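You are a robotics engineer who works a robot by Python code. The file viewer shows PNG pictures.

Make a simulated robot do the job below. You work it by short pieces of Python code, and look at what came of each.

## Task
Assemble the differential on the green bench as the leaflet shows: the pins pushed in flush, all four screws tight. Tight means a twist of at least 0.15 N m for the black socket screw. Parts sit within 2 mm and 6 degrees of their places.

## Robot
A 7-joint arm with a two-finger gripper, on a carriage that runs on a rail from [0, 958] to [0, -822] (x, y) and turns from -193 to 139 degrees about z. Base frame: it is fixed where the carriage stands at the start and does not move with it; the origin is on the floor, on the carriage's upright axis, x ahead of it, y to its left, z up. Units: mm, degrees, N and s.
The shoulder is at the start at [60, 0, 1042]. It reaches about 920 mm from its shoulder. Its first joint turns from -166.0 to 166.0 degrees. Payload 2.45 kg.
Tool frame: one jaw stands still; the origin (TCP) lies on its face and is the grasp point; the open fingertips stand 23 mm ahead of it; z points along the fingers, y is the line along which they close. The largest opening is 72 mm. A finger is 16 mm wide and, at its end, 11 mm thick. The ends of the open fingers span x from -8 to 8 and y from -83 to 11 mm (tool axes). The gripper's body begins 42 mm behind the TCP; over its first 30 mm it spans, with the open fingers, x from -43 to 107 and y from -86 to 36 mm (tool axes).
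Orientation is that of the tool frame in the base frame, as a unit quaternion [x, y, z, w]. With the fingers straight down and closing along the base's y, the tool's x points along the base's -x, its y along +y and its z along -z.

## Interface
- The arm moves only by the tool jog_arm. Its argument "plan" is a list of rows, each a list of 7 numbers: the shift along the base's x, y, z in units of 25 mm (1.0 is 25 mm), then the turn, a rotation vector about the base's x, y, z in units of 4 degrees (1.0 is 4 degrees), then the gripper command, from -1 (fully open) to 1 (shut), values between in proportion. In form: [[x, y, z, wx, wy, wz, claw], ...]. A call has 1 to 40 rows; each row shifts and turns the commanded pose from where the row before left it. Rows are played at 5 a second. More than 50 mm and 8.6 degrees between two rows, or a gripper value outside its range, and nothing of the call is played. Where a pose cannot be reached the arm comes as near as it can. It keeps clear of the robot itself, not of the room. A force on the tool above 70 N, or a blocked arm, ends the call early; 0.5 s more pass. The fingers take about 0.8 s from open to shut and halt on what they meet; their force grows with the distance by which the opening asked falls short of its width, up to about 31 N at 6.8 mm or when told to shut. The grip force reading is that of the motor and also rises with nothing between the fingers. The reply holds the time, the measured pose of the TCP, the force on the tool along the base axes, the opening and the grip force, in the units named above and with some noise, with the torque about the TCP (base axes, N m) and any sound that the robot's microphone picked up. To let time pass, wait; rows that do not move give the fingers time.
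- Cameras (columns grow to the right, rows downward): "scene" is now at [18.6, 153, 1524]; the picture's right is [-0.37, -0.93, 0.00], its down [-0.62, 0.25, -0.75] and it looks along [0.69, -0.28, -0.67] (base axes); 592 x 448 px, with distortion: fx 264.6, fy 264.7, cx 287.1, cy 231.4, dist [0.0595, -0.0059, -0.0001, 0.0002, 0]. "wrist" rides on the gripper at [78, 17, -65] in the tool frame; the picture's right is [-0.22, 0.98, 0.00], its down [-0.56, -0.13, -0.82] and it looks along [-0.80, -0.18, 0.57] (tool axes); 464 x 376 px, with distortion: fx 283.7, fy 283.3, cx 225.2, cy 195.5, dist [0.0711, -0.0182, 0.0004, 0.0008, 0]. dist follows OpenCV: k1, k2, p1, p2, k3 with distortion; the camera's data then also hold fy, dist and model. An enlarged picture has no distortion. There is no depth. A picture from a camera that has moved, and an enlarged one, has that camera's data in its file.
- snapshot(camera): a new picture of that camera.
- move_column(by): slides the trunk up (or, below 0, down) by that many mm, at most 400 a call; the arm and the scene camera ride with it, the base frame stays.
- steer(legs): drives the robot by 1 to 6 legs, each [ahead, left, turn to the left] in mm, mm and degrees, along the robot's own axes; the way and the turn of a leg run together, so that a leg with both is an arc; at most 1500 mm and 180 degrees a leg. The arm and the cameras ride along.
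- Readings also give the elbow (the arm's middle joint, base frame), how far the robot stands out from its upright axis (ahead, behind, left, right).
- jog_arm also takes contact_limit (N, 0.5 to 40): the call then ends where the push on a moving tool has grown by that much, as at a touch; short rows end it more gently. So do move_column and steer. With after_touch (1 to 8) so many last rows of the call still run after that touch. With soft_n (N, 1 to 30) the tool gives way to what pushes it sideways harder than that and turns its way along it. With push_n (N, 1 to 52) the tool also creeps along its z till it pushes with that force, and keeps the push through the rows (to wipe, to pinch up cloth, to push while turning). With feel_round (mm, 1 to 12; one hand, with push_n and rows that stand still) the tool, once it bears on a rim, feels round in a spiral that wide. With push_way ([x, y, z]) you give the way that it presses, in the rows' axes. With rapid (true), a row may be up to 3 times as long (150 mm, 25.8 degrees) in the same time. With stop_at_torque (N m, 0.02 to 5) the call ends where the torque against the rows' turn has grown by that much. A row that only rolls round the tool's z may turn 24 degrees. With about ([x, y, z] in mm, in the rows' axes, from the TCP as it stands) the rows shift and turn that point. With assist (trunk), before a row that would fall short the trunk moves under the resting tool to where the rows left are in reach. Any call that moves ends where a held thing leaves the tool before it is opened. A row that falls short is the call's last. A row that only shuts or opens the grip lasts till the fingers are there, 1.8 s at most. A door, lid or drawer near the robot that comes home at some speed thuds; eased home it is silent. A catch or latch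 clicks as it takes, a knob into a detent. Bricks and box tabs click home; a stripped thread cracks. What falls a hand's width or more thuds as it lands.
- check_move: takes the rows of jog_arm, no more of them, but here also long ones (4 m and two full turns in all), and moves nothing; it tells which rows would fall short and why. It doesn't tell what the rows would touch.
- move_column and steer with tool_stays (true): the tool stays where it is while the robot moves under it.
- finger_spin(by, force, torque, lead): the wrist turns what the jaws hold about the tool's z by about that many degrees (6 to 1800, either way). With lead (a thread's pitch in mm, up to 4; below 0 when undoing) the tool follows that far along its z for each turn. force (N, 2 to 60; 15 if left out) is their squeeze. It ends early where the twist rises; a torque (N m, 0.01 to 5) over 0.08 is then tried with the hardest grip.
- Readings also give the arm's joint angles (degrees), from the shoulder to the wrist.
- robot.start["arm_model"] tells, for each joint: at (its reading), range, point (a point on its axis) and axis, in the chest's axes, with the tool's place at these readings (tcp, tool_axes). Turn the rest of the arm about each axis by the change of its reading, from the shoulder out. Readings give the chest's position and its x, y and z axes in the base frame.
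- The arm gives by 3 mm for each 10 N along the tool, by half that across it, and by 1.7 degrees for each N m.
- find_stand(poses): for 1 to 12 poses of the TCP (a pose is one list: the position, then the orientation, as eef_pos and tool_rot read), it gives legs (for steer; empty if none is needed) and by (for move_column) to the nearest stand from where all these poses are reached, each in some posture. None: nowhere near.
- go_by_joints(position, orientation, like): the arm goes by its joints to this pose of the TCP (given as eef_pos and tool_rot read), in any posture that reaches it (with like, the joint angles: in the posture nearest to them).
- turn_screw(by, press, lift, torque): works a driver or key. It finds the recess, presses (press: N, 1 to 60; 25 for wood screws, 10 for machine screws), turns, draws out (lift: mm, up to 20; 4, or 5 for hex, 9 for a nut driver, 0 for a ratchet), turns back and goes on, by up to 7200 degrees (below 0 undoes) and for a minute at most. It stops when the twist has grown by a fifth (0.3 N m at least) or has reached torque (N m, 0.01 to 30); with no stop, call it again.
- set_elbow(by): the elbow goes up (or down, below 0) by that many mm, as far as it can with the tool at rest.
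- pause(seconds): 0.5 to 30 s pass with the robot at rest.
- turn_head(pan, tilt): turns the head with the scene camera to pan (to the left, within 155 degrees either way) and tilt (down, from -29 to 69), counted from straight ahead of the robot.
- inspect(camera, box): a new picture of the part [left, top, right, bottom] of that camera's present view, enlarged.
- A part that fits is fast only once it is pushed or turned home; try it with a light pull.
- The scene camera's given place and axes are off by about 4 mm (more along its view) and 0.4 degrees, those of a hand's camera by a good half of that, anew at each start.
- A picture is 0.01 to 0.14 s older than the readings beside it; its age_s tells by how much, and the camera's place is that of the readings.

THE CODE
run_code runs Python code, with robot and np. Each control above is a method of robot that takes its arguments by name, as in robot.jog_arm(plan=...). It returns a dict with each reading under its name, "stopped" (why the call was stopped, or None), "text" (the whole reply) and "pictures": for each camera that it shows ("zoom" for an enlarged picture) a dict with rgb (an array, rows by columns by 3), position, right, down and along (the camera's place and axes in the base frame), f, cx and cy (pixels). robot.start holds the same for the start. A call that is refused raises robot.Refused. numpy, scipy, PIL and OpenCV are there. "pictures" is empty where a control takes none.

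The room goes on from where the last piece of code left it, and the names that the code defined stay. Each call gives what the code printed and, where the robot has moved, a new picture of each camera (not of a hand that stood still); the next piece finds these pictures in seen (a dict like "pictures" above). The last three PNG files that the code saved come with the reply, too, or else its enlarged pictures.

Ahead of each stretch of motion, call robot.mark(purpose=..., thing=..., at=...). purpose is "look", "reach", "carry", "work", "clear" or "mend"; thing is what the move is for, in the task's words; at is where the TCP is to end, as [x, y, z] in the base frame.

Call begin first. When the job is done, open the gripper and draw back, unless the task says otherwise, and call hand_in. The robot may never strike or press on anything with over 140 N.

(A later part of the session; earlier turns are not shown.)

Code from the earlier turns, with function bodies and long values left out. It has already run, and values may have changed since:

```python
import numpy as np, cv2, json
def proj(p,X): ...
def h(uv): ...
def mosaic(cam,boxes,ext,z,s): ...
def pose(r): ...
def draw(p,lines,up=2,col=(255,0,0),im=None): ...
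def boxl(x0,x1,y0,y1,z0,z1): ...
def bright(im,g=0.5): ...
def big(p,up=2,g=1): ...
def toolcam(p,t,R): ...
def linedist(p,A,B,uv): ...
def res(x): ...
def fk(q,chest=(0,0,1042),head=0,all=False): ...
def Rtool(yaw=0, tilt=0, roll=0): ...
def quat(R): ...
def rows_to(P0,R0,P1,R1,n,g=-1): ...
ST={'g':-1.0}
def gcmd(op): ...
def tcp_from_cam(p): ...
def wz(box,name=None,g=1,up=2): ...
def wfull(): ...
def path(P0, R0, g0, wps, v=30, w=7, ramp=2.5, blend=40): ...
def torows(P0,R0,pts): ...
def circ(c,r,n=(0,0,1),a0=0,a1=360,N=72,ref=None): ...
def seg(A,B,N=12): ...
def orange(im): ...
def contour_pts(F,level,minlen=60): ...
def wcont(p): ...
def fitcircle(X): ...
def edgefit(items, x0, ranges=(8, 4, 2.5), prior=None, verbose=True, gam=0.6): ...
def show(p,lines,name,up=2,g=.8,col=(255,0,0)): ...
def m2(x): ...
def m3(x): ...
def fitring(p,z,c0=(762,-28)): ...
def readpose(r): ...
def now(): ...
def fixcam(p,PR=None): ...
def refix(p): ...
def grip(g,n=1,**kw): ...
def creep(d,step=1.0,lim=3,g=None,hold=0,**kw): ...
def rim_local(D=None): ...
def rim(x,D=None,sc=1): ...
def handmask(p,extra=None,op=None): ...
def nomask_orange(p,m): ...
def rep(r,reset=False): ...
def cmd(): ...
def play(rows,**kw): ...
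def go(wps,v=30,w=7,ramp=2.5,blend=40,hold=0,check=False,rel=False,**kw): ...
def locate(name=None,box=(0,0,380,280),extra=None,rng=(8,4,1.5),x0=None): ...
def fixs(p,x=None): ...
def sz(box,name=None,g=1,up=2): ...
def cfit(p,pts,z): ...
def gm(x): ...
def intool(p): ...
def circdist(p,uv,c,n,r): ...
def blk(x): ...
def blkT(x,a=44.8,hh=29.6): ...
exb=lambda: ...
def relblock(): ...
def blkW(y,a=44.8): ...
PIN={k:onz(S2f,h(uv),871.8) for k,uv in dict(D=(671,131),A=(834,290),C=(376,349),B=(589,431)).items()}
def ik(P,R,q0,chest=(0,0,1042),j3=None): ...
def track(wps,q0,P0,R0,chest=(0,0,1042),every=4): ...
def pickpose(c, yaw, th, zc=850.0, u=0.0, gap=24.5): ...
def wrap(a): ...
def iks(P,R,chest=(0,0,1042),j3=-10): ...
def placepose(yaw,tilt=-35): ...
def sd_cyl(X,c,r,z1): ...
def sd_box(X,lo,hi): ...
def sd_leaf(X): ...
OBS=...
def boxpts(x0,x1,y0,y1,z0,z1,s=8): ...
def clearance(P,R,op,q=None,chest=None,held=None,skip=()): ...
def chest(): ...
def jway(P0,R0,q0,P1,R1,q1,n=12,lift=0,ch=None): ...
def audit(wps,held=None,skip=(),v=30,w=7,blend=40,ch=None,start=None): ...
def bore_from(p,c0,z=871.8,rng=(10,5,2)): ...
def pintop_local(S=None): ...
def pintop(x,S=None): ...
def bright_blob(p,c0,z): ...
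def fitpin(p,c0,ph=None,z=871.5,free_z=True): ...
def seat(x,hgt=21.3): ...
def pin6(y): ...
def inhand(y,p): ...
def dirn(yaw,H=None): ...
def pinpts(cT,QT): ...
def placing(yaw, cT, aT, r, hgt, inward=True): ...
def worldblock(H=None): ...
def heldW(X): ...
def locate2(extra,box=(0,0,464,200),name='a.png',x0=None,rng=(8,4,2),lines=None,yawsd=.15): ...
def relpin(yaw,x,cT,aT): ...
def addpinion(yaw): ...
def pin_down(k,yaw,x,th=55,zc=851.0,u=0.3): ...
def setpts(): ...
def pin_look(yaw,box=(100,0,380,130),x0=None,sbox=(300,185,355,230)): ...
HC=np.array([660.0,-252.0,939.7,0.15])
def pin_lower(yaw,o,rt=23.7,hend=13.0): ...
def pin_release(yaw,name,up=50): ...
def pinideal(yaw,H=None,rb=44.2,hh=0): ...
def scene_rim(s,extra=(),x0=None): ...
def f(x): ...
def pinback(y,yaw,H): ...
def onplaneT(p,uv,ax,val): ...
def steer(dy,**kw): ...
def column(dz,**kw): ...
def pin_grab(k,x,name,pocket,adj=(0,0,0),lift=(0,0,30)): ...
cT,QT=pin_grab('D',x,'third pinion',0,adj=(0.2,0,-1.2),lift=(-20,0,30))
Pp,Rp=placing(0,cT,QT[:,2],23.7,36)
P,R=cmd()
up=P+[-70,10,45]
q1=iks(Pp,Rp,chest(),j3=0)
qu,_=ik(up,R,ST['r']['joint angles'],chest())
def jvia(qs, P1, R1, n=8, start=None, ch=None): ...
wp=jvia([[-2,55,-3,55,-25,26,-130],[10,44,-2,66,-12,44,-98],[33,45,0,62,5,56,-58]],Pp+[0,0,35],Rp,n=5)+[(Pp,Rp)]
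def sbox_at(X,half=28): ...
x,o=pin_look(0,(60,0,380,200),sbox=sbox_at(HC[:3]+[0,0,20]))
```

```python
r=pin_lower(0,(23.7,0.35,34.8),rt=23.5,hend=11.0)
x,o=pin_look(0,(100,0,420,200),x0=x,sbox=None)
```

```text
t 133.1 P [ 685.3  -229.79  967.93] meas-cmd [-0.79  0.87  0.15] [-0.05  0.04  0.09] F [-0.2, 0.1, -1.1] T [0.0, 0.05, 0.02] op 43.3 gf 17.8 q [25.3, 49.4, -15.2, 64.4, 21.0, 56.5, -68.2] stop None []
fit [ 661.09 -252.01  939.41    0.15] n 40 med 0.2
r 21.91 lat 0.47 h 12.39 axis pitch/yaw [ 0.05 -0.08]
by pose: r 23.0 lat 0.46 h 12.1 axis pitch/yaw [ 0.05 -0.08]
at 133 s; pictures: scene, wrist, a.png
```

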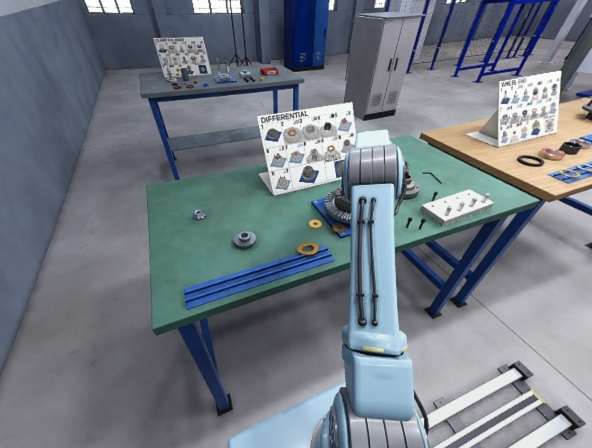

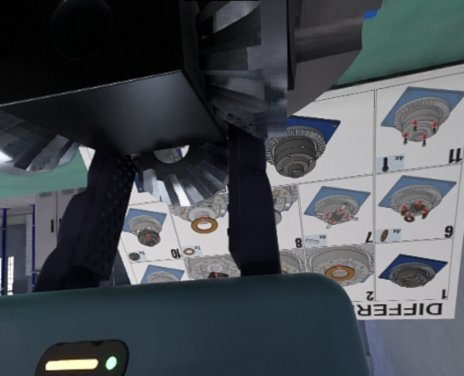

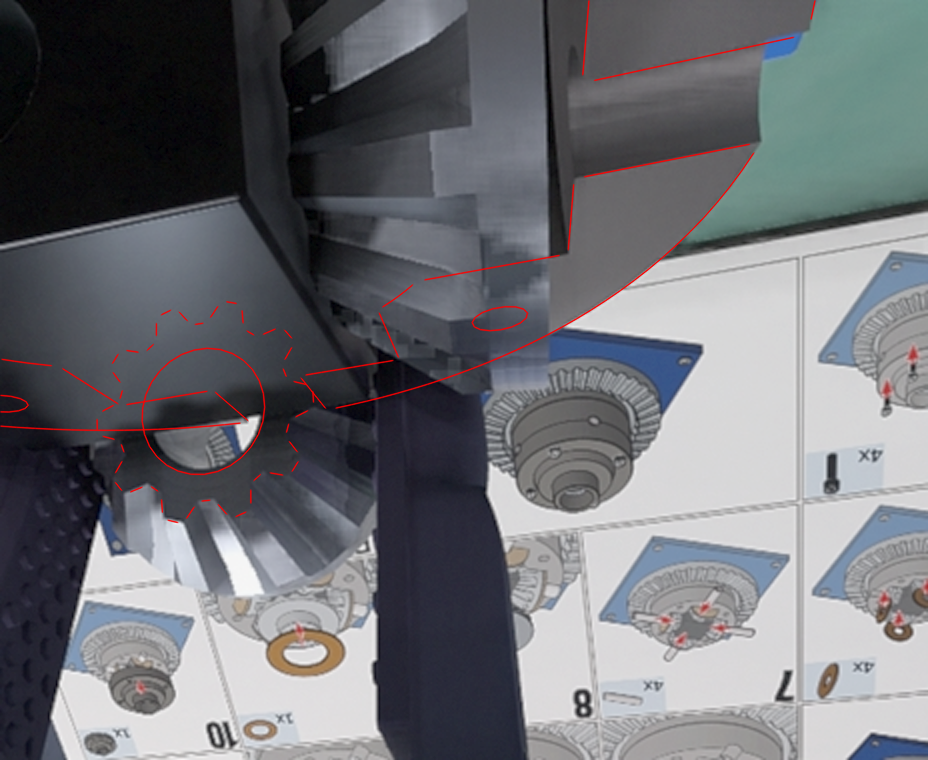

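```python
r=creep(0.4*dirn(0)+[0,0,-1.3],0.7,3)
pin_release(0,'third pinion',45)
p=wz([0,0,380,200],'a.png',.55)
for yaw in (-120,-135,-150,165,150,135):
    Pa,Ra=pickpose(PIN['C'],yaw,58,851.2); print(yaw,clearance(Pa,Ra,52,skip=('pinC','bench')),iks(Pa,Ra,chest(),j3=-10))
for cy in (-60,-120,-200): print(cy,iks(*placepose(-180,-32),chest=(0,cy,982),j3=0),iks(*placepose(-180,-32),chest=(0,cy,1042),j3=0))
```

```text
t 133.7 P [ 686.13 -230.2   965.7 ] meas-cmd [-0.11  0.19 -1.04] [-0.01  0.09  0.04] F [0.1, -0.7, -2.0] T [0.06, 0.02, 0.01] op 43.3 gf 17.6 q [25.3, 49.5, -15.2, 64.5, 21.1, 56.3, -68.2] stop None []
t 134.3 P [ 686.05 -230.24  965.75] meas-cmd [-0.19  0.11 -0.77] [-0.    0.07  0.03] F [0.3, -0.6, -0.5] T [0.0, 0.02, -0.01] op 51.5 gf 0.0 q [25.3, 49.6, -15.2, 64.5, 21.1, 56.3, -68.2] stop None ['mean force: [0.07, 0.38, -0.87]']
t 135.8 P [ 686.69 -225.33 1012.51] meas-cmd [0.66 2.47 1.56] [-0.11  0.03  0.01] F [-0.2, 0.0, -0.1] T [0.01, -0.01, 0.01] op 51.5 gf 0.0 q [24.6, 47.3, -16.5, 60.8, 17.1, 62.7, -66.6] stop None []
-120 {'finger': ('gear2', 125.2), 'body': ('gear2', 87.7), 'wrist': ('gear2', 75.8)} [ -2.  79. -10.  27.  53.  69.  71.]
-135 {'finger': ('gear2', 131.5), 'body': ('gear2', 80.3), 'wrist': ('gear2', 47.6)} [ -6.  68. -10.  53.  73.  48.  67.]
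-150 {'finger': ('gear2', 138.5), 'body': ('gear2', 68.1), 'wrist': ('gear2', 29.2)} [ -9.  63. -10.  65.  94.  31.  62.]
165 {'finger': ('gear2', 128.3), 'body': ('gear2', 86.8), 'wrist': ('gear2', 78.0)} [-21.  61. -10.  69. -86.  24. -56.]
150 {'finger': ('gear2', 136.2), 'body': ('gear2', 107.1), 'wrist': ('gear2', 107.0)} [-24.  65. -10.  61. -81.  42. -84.]
135 {'finger': ('gear2', 148.3), 'body': ('gear2', 129.7), 'wrist': ('rack', 135.0)} [-25.  72. -10.  45. -74.  63. -96.]
-60 [ 18.  63.  -0.  37. -67. 144. 104.] [ 18.  65.  -0.  43. -56. 129. 116.]
-120 [ 13.  58.  -0.  47. -57. 135. 116.] [ 13.  61.  -0.  51. -49. 123. 125.]
-200 [  6.  55.  -0.  53. -51. 130. 127.] [  6.  58.  -0.  57. -43. 119. 134.]
at 136 s; pictures: scene, wrist, a.png
```

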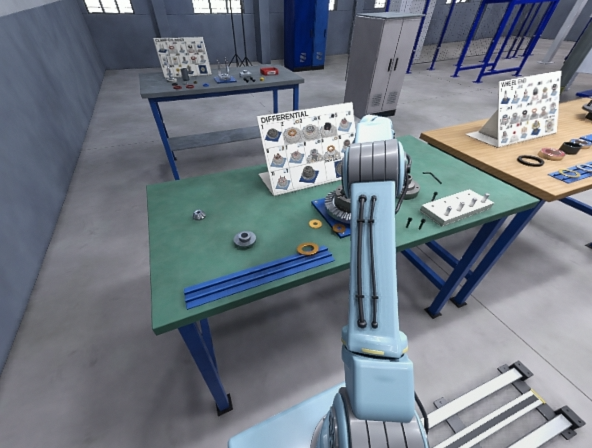

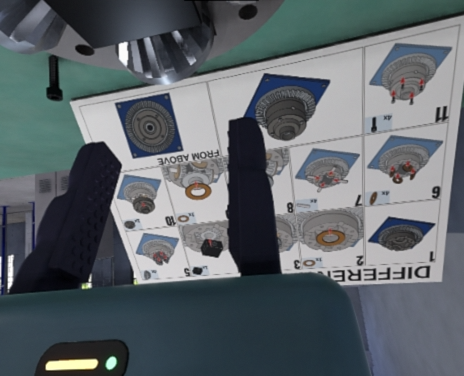

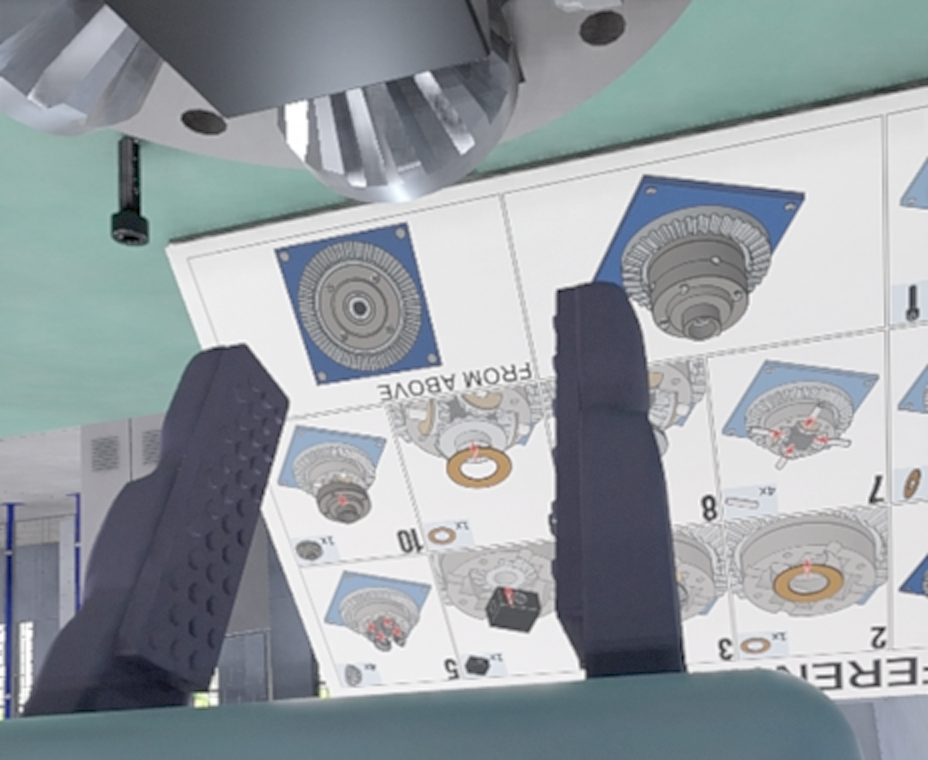

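```python
q=sz(sbox_at([851,275,865],20)); c=proj(q,PIN['C']); show(q,[circ(PIN['C'],8.1),circ(PIN['C']-[0,0,21.6],22)],'b.png',g=.7)
Pa,Ra=pickpose(PIN['C'],-138,60,851.5); hov=Pa-12*Ra[:,2]+[0,0,18]
P,R=cmd(); up=P+[0,15,25]; q1=iks(hov,Ra,chest(),j3=-12)
wp=[(up,R)]+jway(up,R,ST['r']['joint angles'],hov-15*Ra[:,2]+[0,0,25],Ra,q1,lift=40)+[(hov,Ra,gcmd(52))]
audit(wp,w=8,blend=25)
```

```text
24 rows; maxstep [2. 2. 0. 2. 4. 1. 7.] ikerr 0.0 minJ6 50.0 end [ -9.  64. -16.  60.  84.  50.  61.] 
 {'finger': ('pinC', 7.2, 23), 'body': ('bench', 31.2, 23), 'wrist': ('gear2', 53.2, 23), 'arm': ('gear2', 57.2, 23)}
every row is in reach
at 136 s; pictures: scene, wrist, b.png
```

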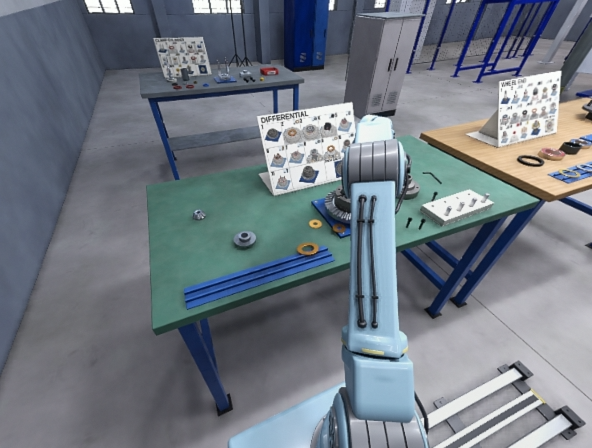

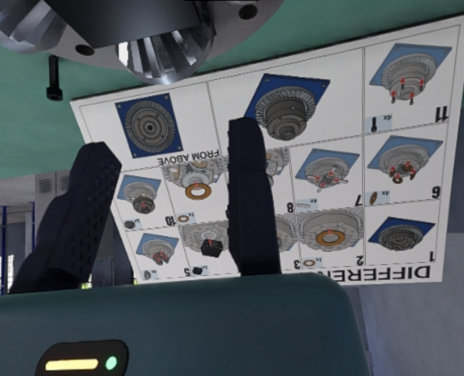

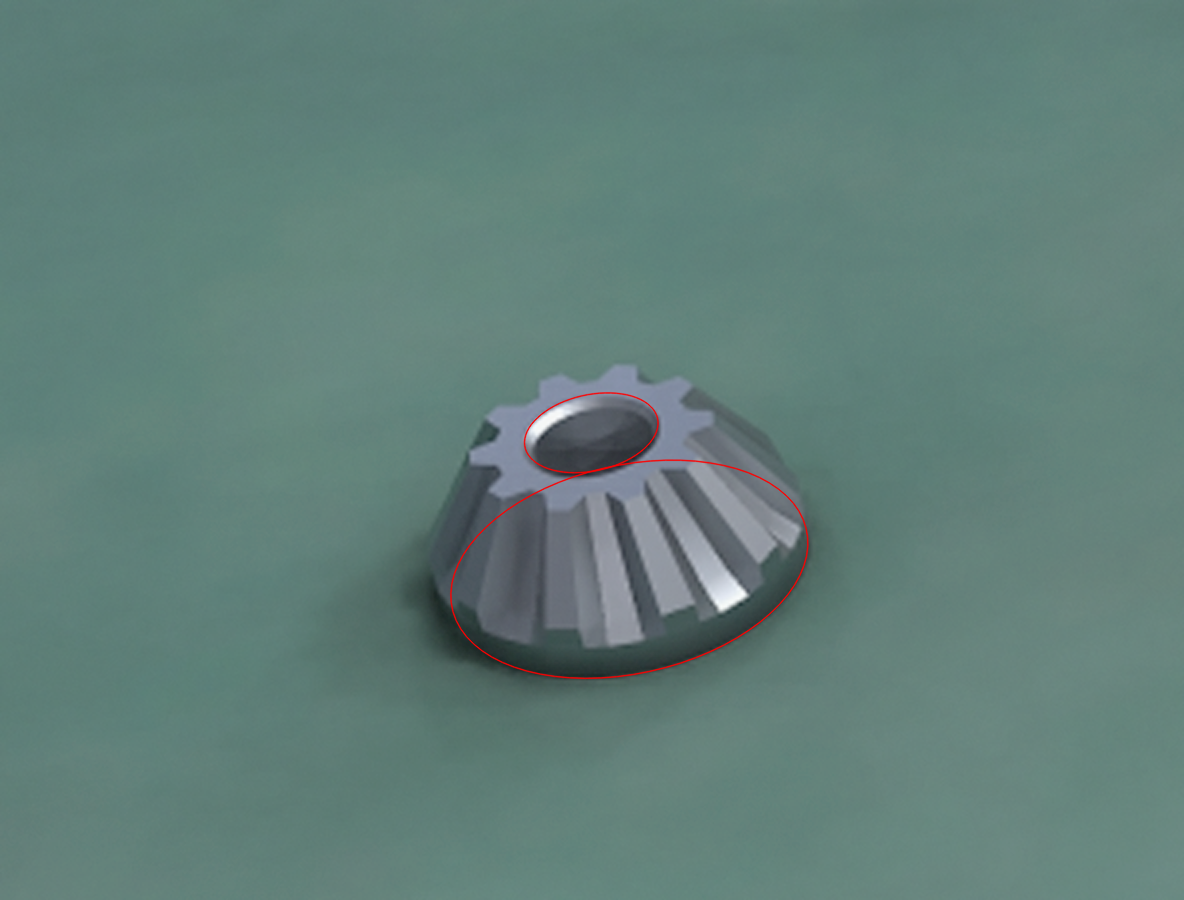

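```python
robot.mark(purpose='reach',thing='fourth pinion',at=Pa.round().tolist())
r=go(wp,w=8,blend=25,hold=1)
p=wz([100,50,270,190]); x=fitpin(p,PIN['C']); seat(x)
s=sz(sbox_at(HC[:3])); xs=scene_rim(s); show(s,rim(xs)+pinideal(90,xs)+pinideal(-90,xs)+pinideal(0,xs)+blkW(xs+[0,0,14.6,0]),'a.png',g=.6)
SW4=sz(sbox_at([660,-368,860],25),'b.png',.7); SW3=sz(sbox_at([600,-130,860],28),'c.png',.7); SW2=sz(sbox_at([505,-297,852],25))
```

```text
t 141.0 P [847.65 239.85 893.7 ] meas-cmd [-0.61  0.95 -0.28] [-0.2   0.14  0.09] F [-0.5, 0.0, -0.1] T [0.04, 0.0, 0.01] op 51.5 gf 0.0 q [-8.3, 63.9, -15.4, 60.2, 82.6, 49.1, 61.1] stop None []
fit [852.69 275.05 872.21  11.48] n 110 med 0.02
corner height 24.3 short by 11.49 jaw from centre 22.77
fit [ 655.68 -248.05  942.72    0.06] n 233 med 0.24
at 141 s; pictures: scene, wrist, a.png, b.png, c.png
```

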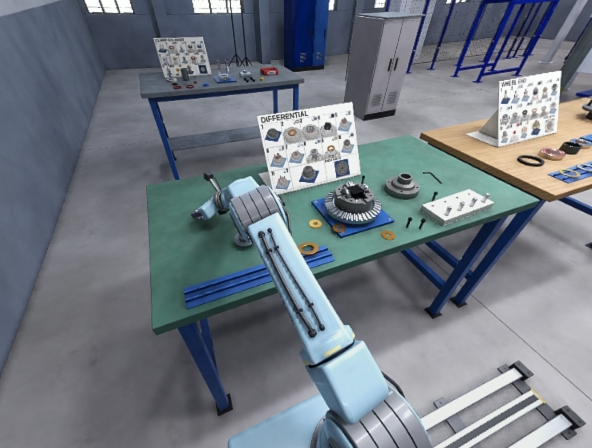

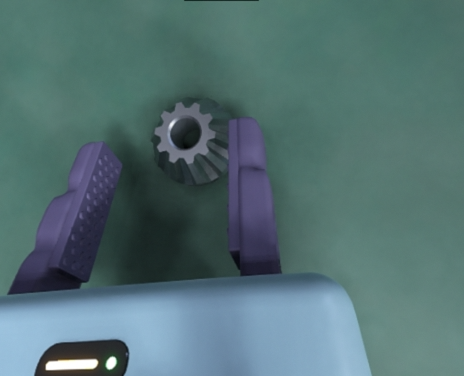

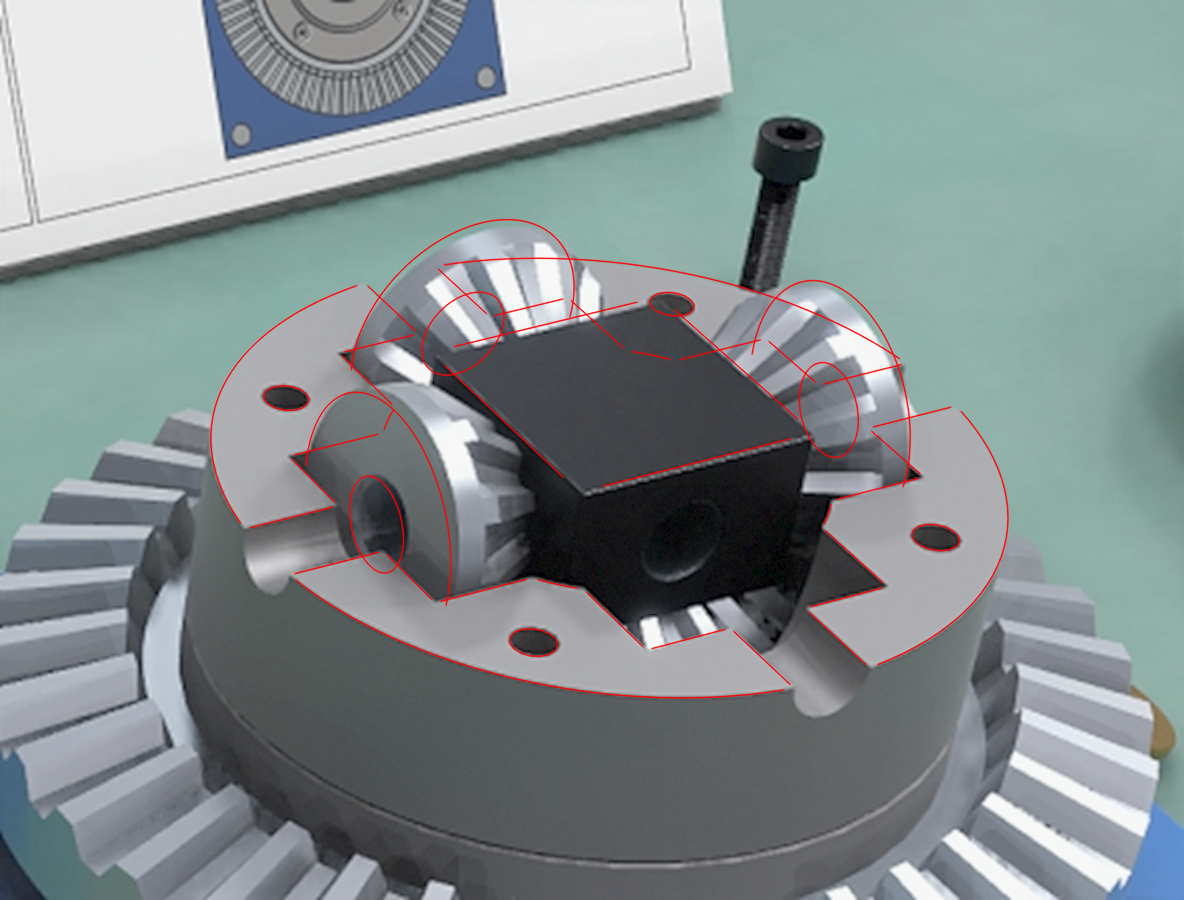

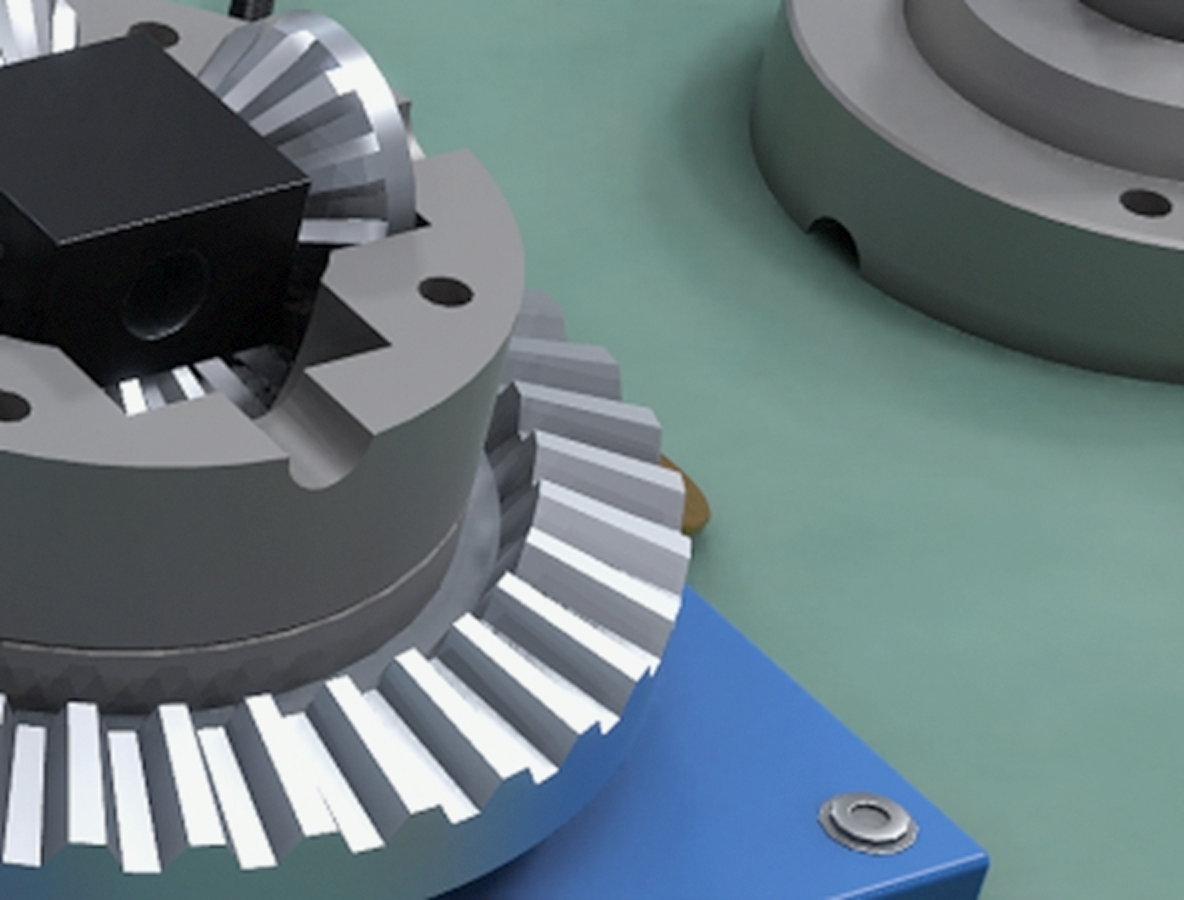

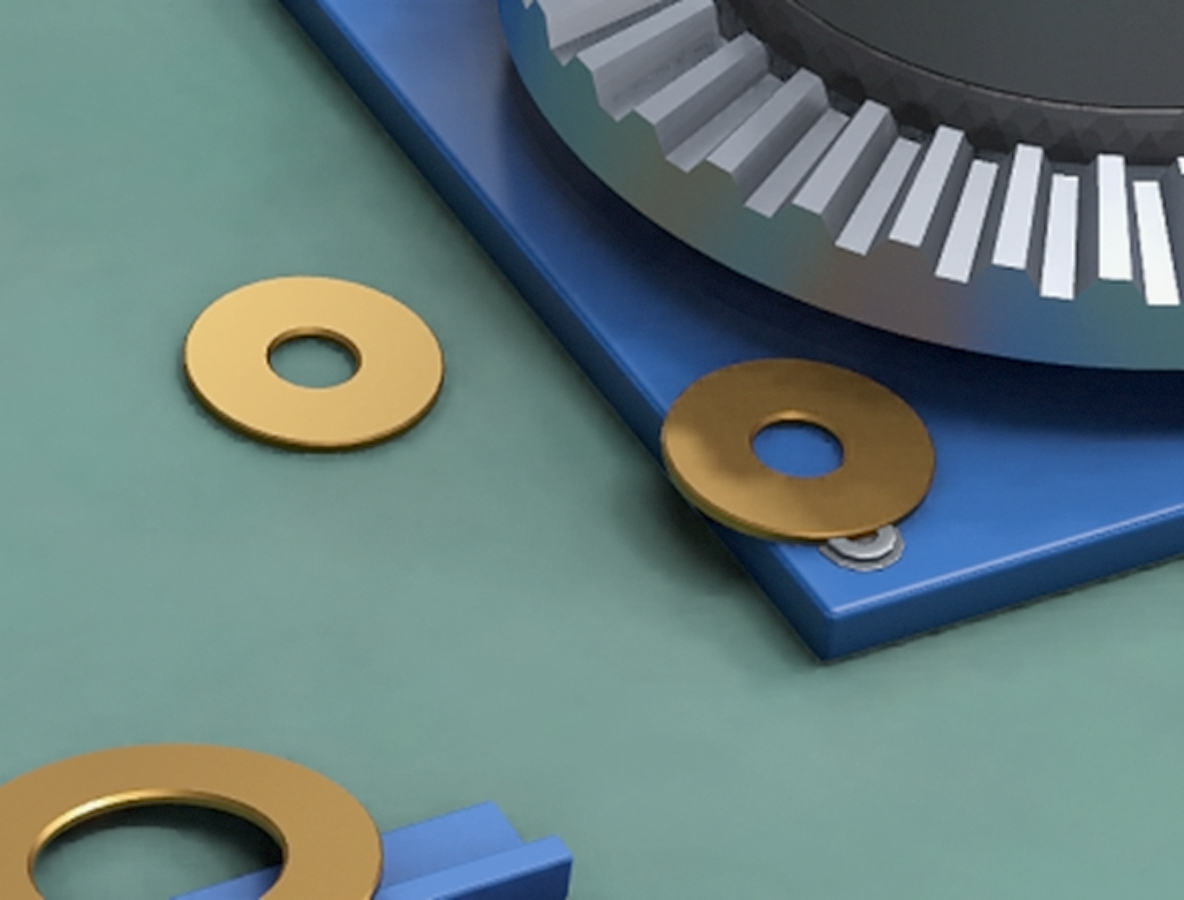

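```python
x=pin_down('C',-138,x,th=60,zc=851.3,u=0)
```

```text
t 143.0 P [857.24 246.29 869.42] meas-cmd [-0.03  0.12 -0.39] [ 0.25 -0.03  0.11] F [0.1, -0.3, -0.7] T [-0.02, -0.02, -0.01] op 51.5 gf 0.1 q [-8.2, 67.7, -14.7, 56.2, 83.5, 48.1, 61.5] stop None []
fit [852.83 274.7  871.54  11.51] n 110 med 0.02
corner height 0.8 short by -0.15 jaw from centre 24.03
at 143 s; pictures: scene, wrist, a.png
```

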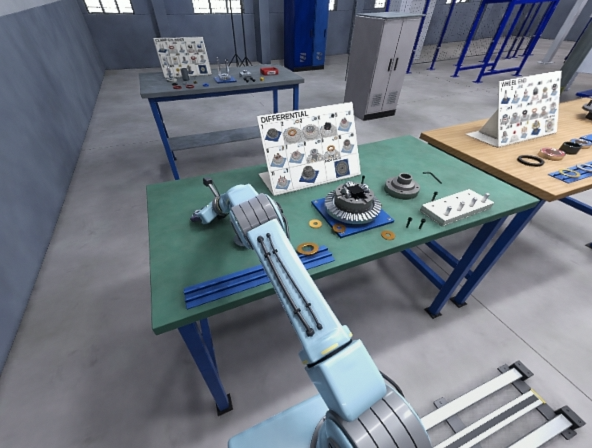

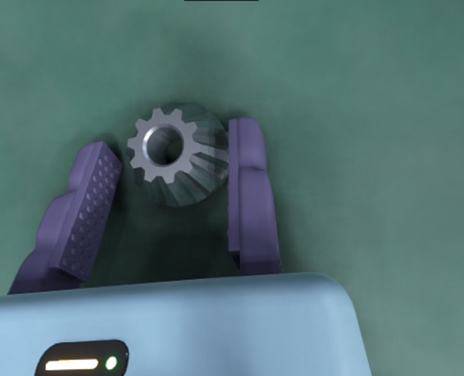

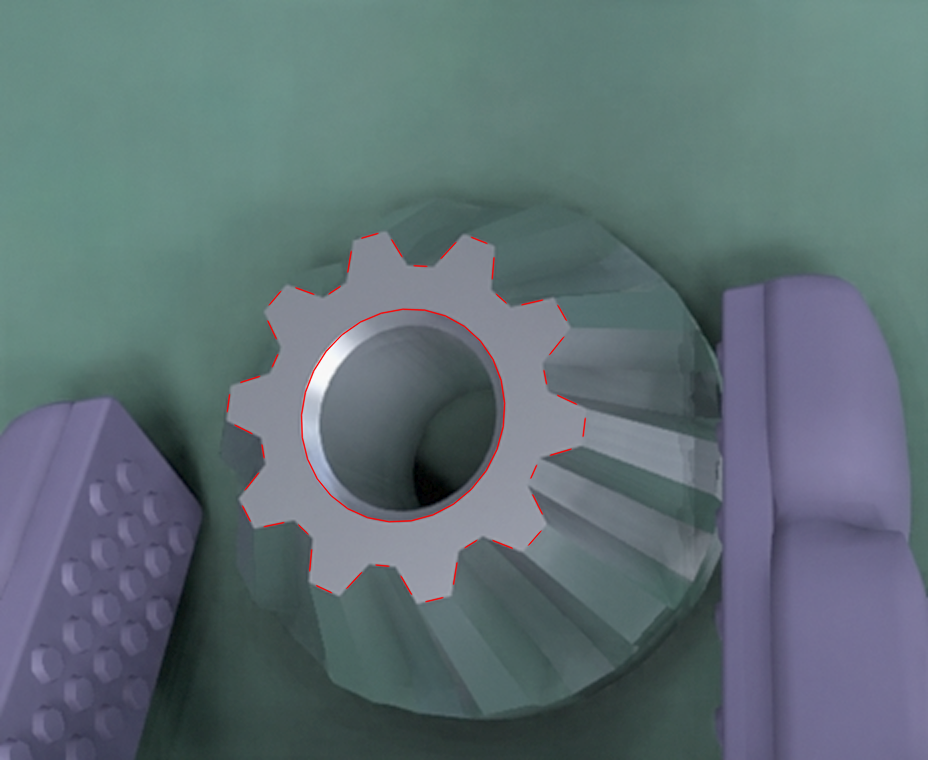

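```python
P,R=now(); d=-0.8*R[:,1]
r=play([list(d/25/3)+[0,0,0,gcmd(o)] for o in (51,49.5,48)]+[[0,0,0,0,0,0,gcmd(o)] for o in (45.5,43,40,40)])
robot.mark(purpose='carry',thing='fourth pinion',at=placepose(-180,-30)[0].round().tolist())
r=column(60)
PH=wz([80,60,270,215]); x2=fitpin(PH,x[:3]+2*R[:,1]+[0,0,60],z=x[2]+60); seat(x2)
y=edgefit([(PH,pin6)],np.r_[x2,0,0],(4,2,1.5)); show(PH,pin6(y),'a.png',g=.7); OBS.pop('pinC',None); cT,QT=inhand(y,PH); print(cT,QT[:,2])
Pp,Rp=placing(-180,cT,QT[:,2],24.0,36); print(clearance(*placing(-180,cT,QT[:,2],24,11),43.8))
DY=-240-chest()[1]; Pq=Pp+[0,-DY,35]; q1=iks(Pq,Rp,chest(),j3=-10); print(DY,q1)
P,R=cmd(); wp=jway(P,R,ST['r']['joint angles'],Pq,Rp,q1,lift=20)
audit(wp,held=pinpts(cT,QT),blend=25,w=7.5)
print(min((clearance(Pq+[0,DY*s,0],Rp,43.8,held=pinpts(cT,QT)) for s in np.linspace(0,1,30)),key=lambda c:min(v[1] for v in c.values())))
```

```text
t 145.0 P [857.1  246.78 869.81] meas-cmd [ 0.48 -0.03  0.17] [ 0.27 -0.1   0.18] F [0.0, 0.3, 2.9] T [-0.01, 0.0, -0.02] op 43.5 gf 18.7 q [-8.1, 67.5, -14.6, 56.4, 83.6, 48.2, 61.2] stop None ['mean force: [-0.03, 0.3, 1.32]']
t 146.3 P [856.17 246.06 928.44] meas-cmd [-0.62 -0.74 -1.26] [-0.01  0.1   0.01] F [0.2, 0.1, -0.9] T [-0.03, -0.03, 0.01] op 43.5 gf 17.9 q [-8.8, 67.7, -16.3, 56.5, 84.4, 48.9, 61.2] stop None []
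[-0.1, 117.5, 1041.8]
fit [853.45 272.92 929.47  10.47] n 110 med 0.05
corner height 1.83 short by 0.08 jaw from centre 21.76
fit [853.46 272.87 929.61  10.55  -0.42   0.3 ] n 110 med 0.01
[  8.95 -21.72  13.24] [ 0.87 -0.   -0.49]
{'finger': ('block', 1.0), 'body': ('set0', 25.2), 'wrist': ('set0', 69.5)}
-357.5 [ -1.  53. -10.  57. -39. 125. 129.]
18 rows; maxstep [ 0.  2.  0.  0. 11.  7.  6.] ikerr 0.0 minJ6 50.0 end [ -4.  54. -16.  57. -35. 125. 126.] 
 {'finger': ('bench', 61.8, 0), 'body': ('bench', 68.5, 0), 'wrist': ('gear2', 90.7, 0), 'arm': ('gear2', 94.7, 0), 'held': ('bench', 59.8, 0)}
every row is in reach
{'finger': ('set90', 47.2), 'body': ('set0', 72.9), 'wrist': ('set0', 128.0), 'held': ('block', 36.8)}
at 146 s; pictures: scene, wrist, a.png
```

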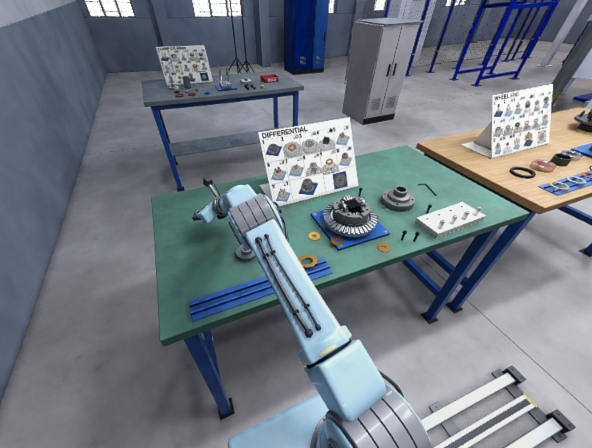

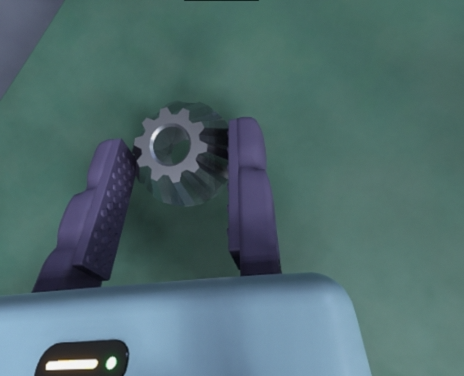

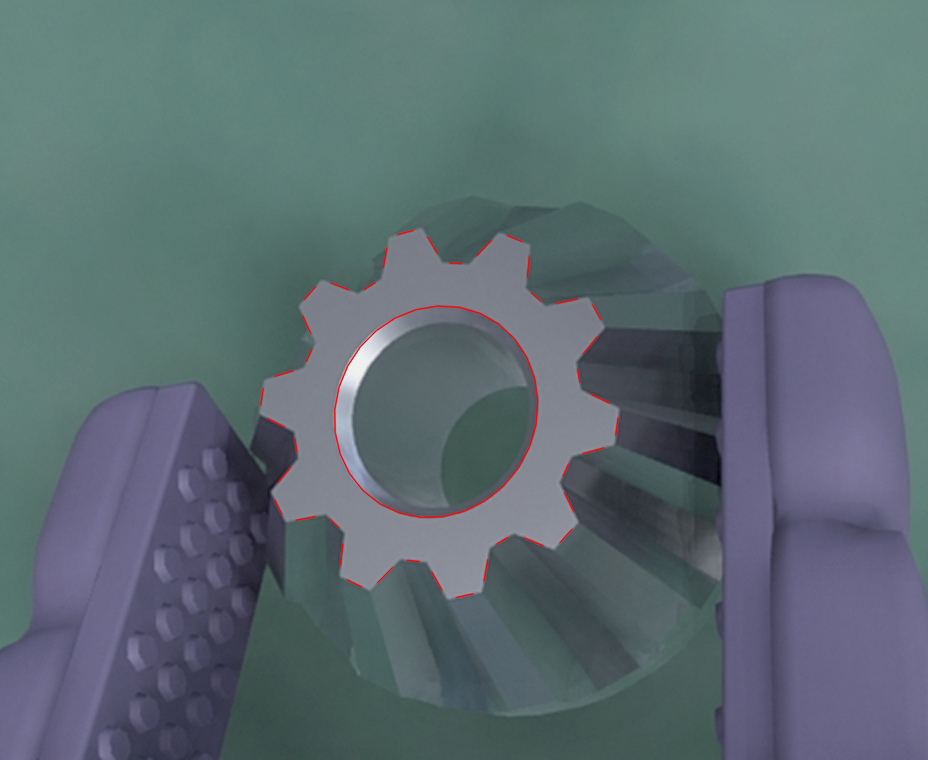

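```python
r=go(wp,blend=25,w=7.5)
r=steer(DY)
r=go([(Pp,Rp)],v=12,ramp=1.5,hold=1)
x,o=pin_look(-180,(60,0,380,200),sbox=sbox_at(HC[:3]+[0,0,20]))
```

```text
t 150.4 P [ 634.88   84.44 1026.63] meas-cmd [ 0.22  0.9  -0.  ] [-0.12 -0.01 -0.08] F [-0.3, -0.8, -1.9] T [-0.03, -0.04, 0.02] op 43.5 gf 17.9 q [-15.4, 59.3, -46.1, 56.4, -20.8, 132.7, 108.5] stop None []
t 152.8 P [ 634.22 -259.69 1027.37] meas-cmd [-0.52 13.96  0.74] [-0.   -0.07  0.34] F [-0.1, -0.3, -2.1] T [-0.02, -0.01, 0.0] op 43.5 gf 18.0 q [-15.4, 59.3, -46.1, 56.3, -20.8, 132.7, 108.5] stop None []
[-1.1, -228.4, 0.4] [-0.7, -230.8, 1041.9]
t 154.0 P [ 635.05 -275.26  992.25] meas-cmd [ 0.44 -1.85  0.77] [0.02 0.01 0.33] F [0.1, 0.2, -2.2] T [-0.04, 0.01, 0.01] op 43.5 gf 17.7 q [-14.9, 61.9, -46.9, 58.6, -15.2, 126.4, 110.4] stop None []
fit [ 658.82 -252.83  940.1     0.16] n 63 med 0.02
r 22.6 lat 0.64 h 36.23 axis pitch/yaw [-0.01 -0.33]
by pose: r 23.78 lat 1.47 h 36.63 axis pitch/yaw [-0.01 -0.33]
at 154 s; pictures: scene, wrist, a.png, b.png
```

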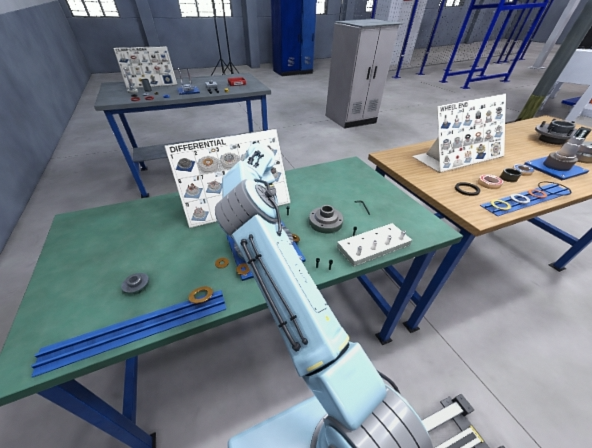

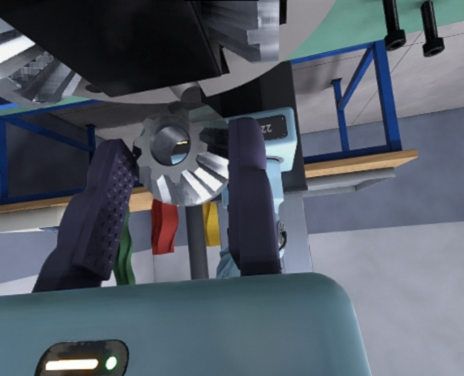

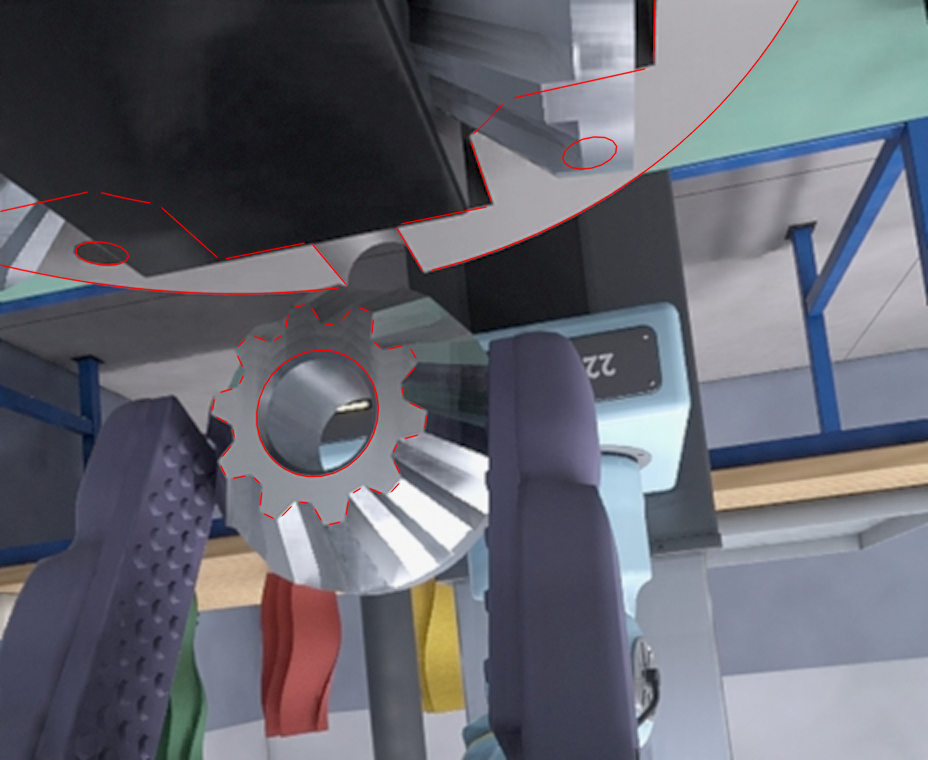

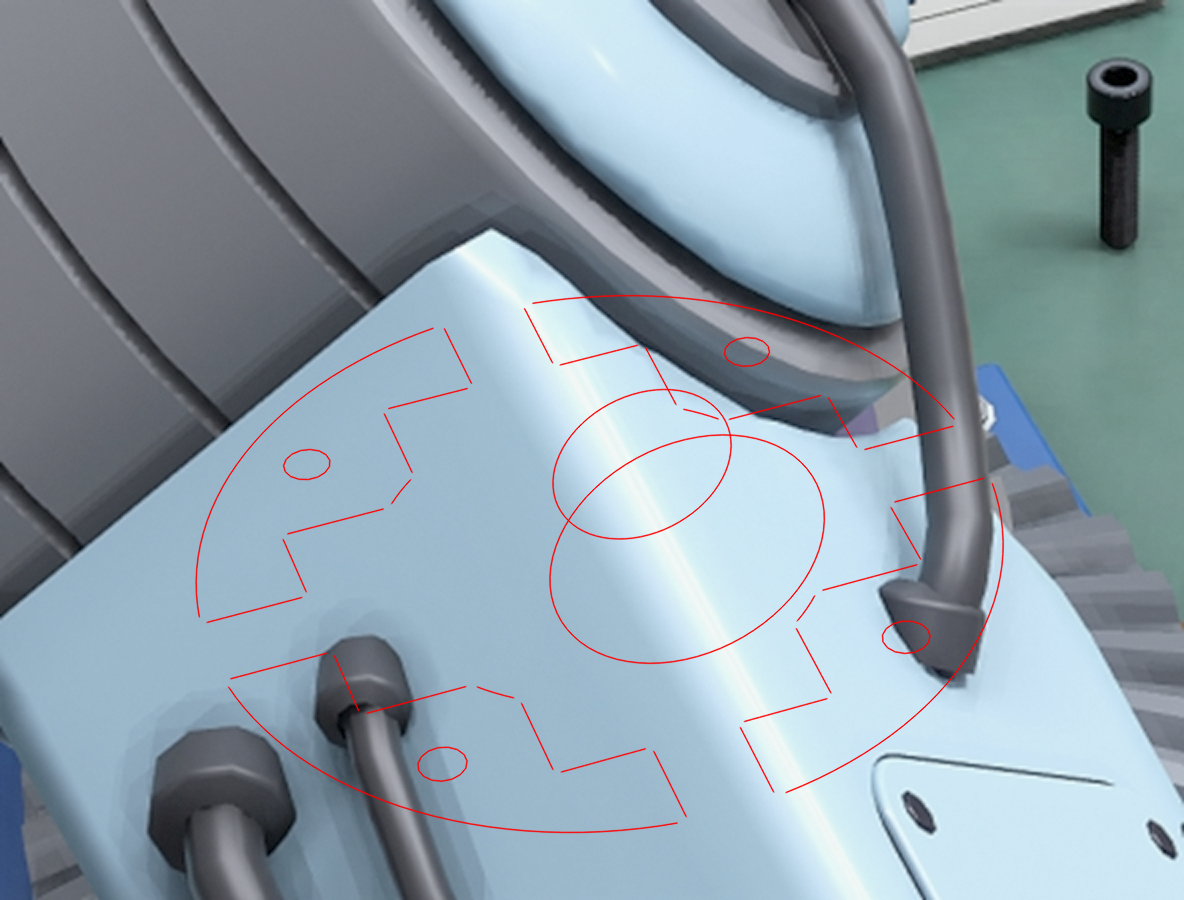

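```python
r=pin_lower(-180,(23.1,0.7,36.3),rt=24.0,hend=11.5)
x,o=pin_look(-180,(100,0,440,200),x0=x,sbox=None)
```

```text
t 157.9 P [ 633.87 -273.3   966.  ] meas-cmd [-0.23  0.25 -1.19] [-0.11 -0.07  0.27] F [-0.3, -0.5, -2.5] T [0.0, -0.03, 0.01] op 43.5 gf 17.9 q [-15.6, 63.6, -47.4, 60.4, -11.3, 122.2, 112.2] stop None []
fit [ 659.37 -251.83  939.5     0.15] n 27 med 0.02
r 24.3 lat -0.29 h 10.52 axis pitch/yaw [ 0.06 -0.32]
by pose: r 24.94 lat -0.46 h 10.32 axis pitch/yaw [ 0.06 -0.32]
at 158 s; pictures: scene, wrist, a.png
```

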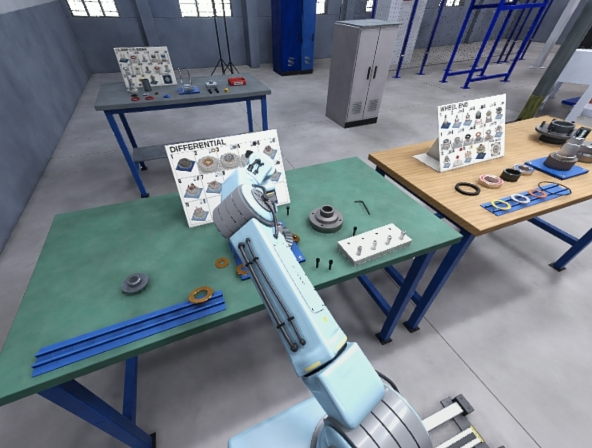

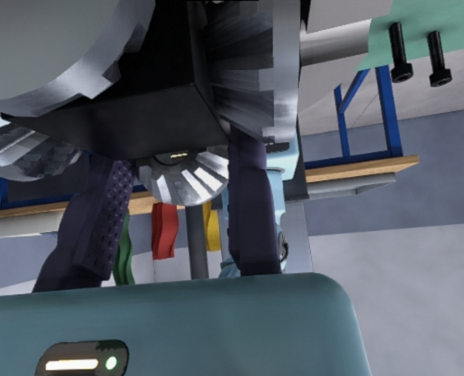

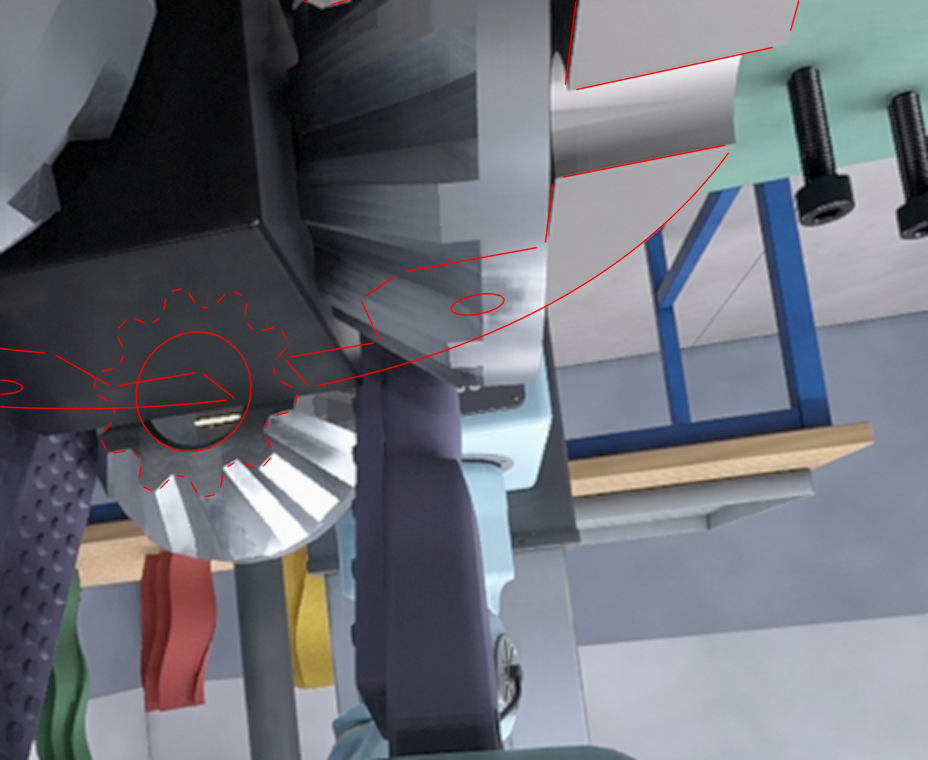

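```python
r=creep(-1.0*dirn(-180)+[0,0,0.2],0.4,3)
pin_release(-180,'fourth pinion',50)
p=wz([0,0,464,200],'a.png',.6)
SW4b=sz(sbox_at([665,-372,860],25),'b.png',.7); SW1b=sz(sbox_at([610,-110,860],35),'c.png',.7)
```

```text
t 158.9 P [ 634.98 -273.39  966.25] meas-cmd [-0.05  0.08 -0.9 ] [ 0.01 -0.07  0.26] F [0.7, 0.1, -1.3] T [-0.01, -0.04, 0.01] op 43.5 gf 18.3 q [-15.4, 63.7, -47.3, 60.1, -11.5, 122.5, 112.2] stop None []
t 159.5 P [ 635.2  -273.65  966.84] meas-cmd [ 0.24 -0.26  0.01] [-0.05 -0.01 -0.29] F [-0.5, -0.3, 0.2] T [-0.01, 0.0, 0.01] op 51.7 gf 0.1 q [-15.4, 63.7, -47.4, 60.0, -11.4, 122.7, 112.4] stop None ['mean force: [-0.26, -0.21, -0.51]']
t 161.5 P [ 633.81 -276.58 1017.06] meas-cmd [-1.54 -0.11  0.28] [ 0.   -0.03 -0.25] F [1.0, -0.6, -0.1] T [-0.02, 0.0, -0.01] op 51.7 gf 0.2 q [-14.3, 59.9, -46.5, 57.4, -19.0, 130.3, 108.7] stop None []
at 161 s; pictures: scene, wrist, a.png, b.png, c.png
```

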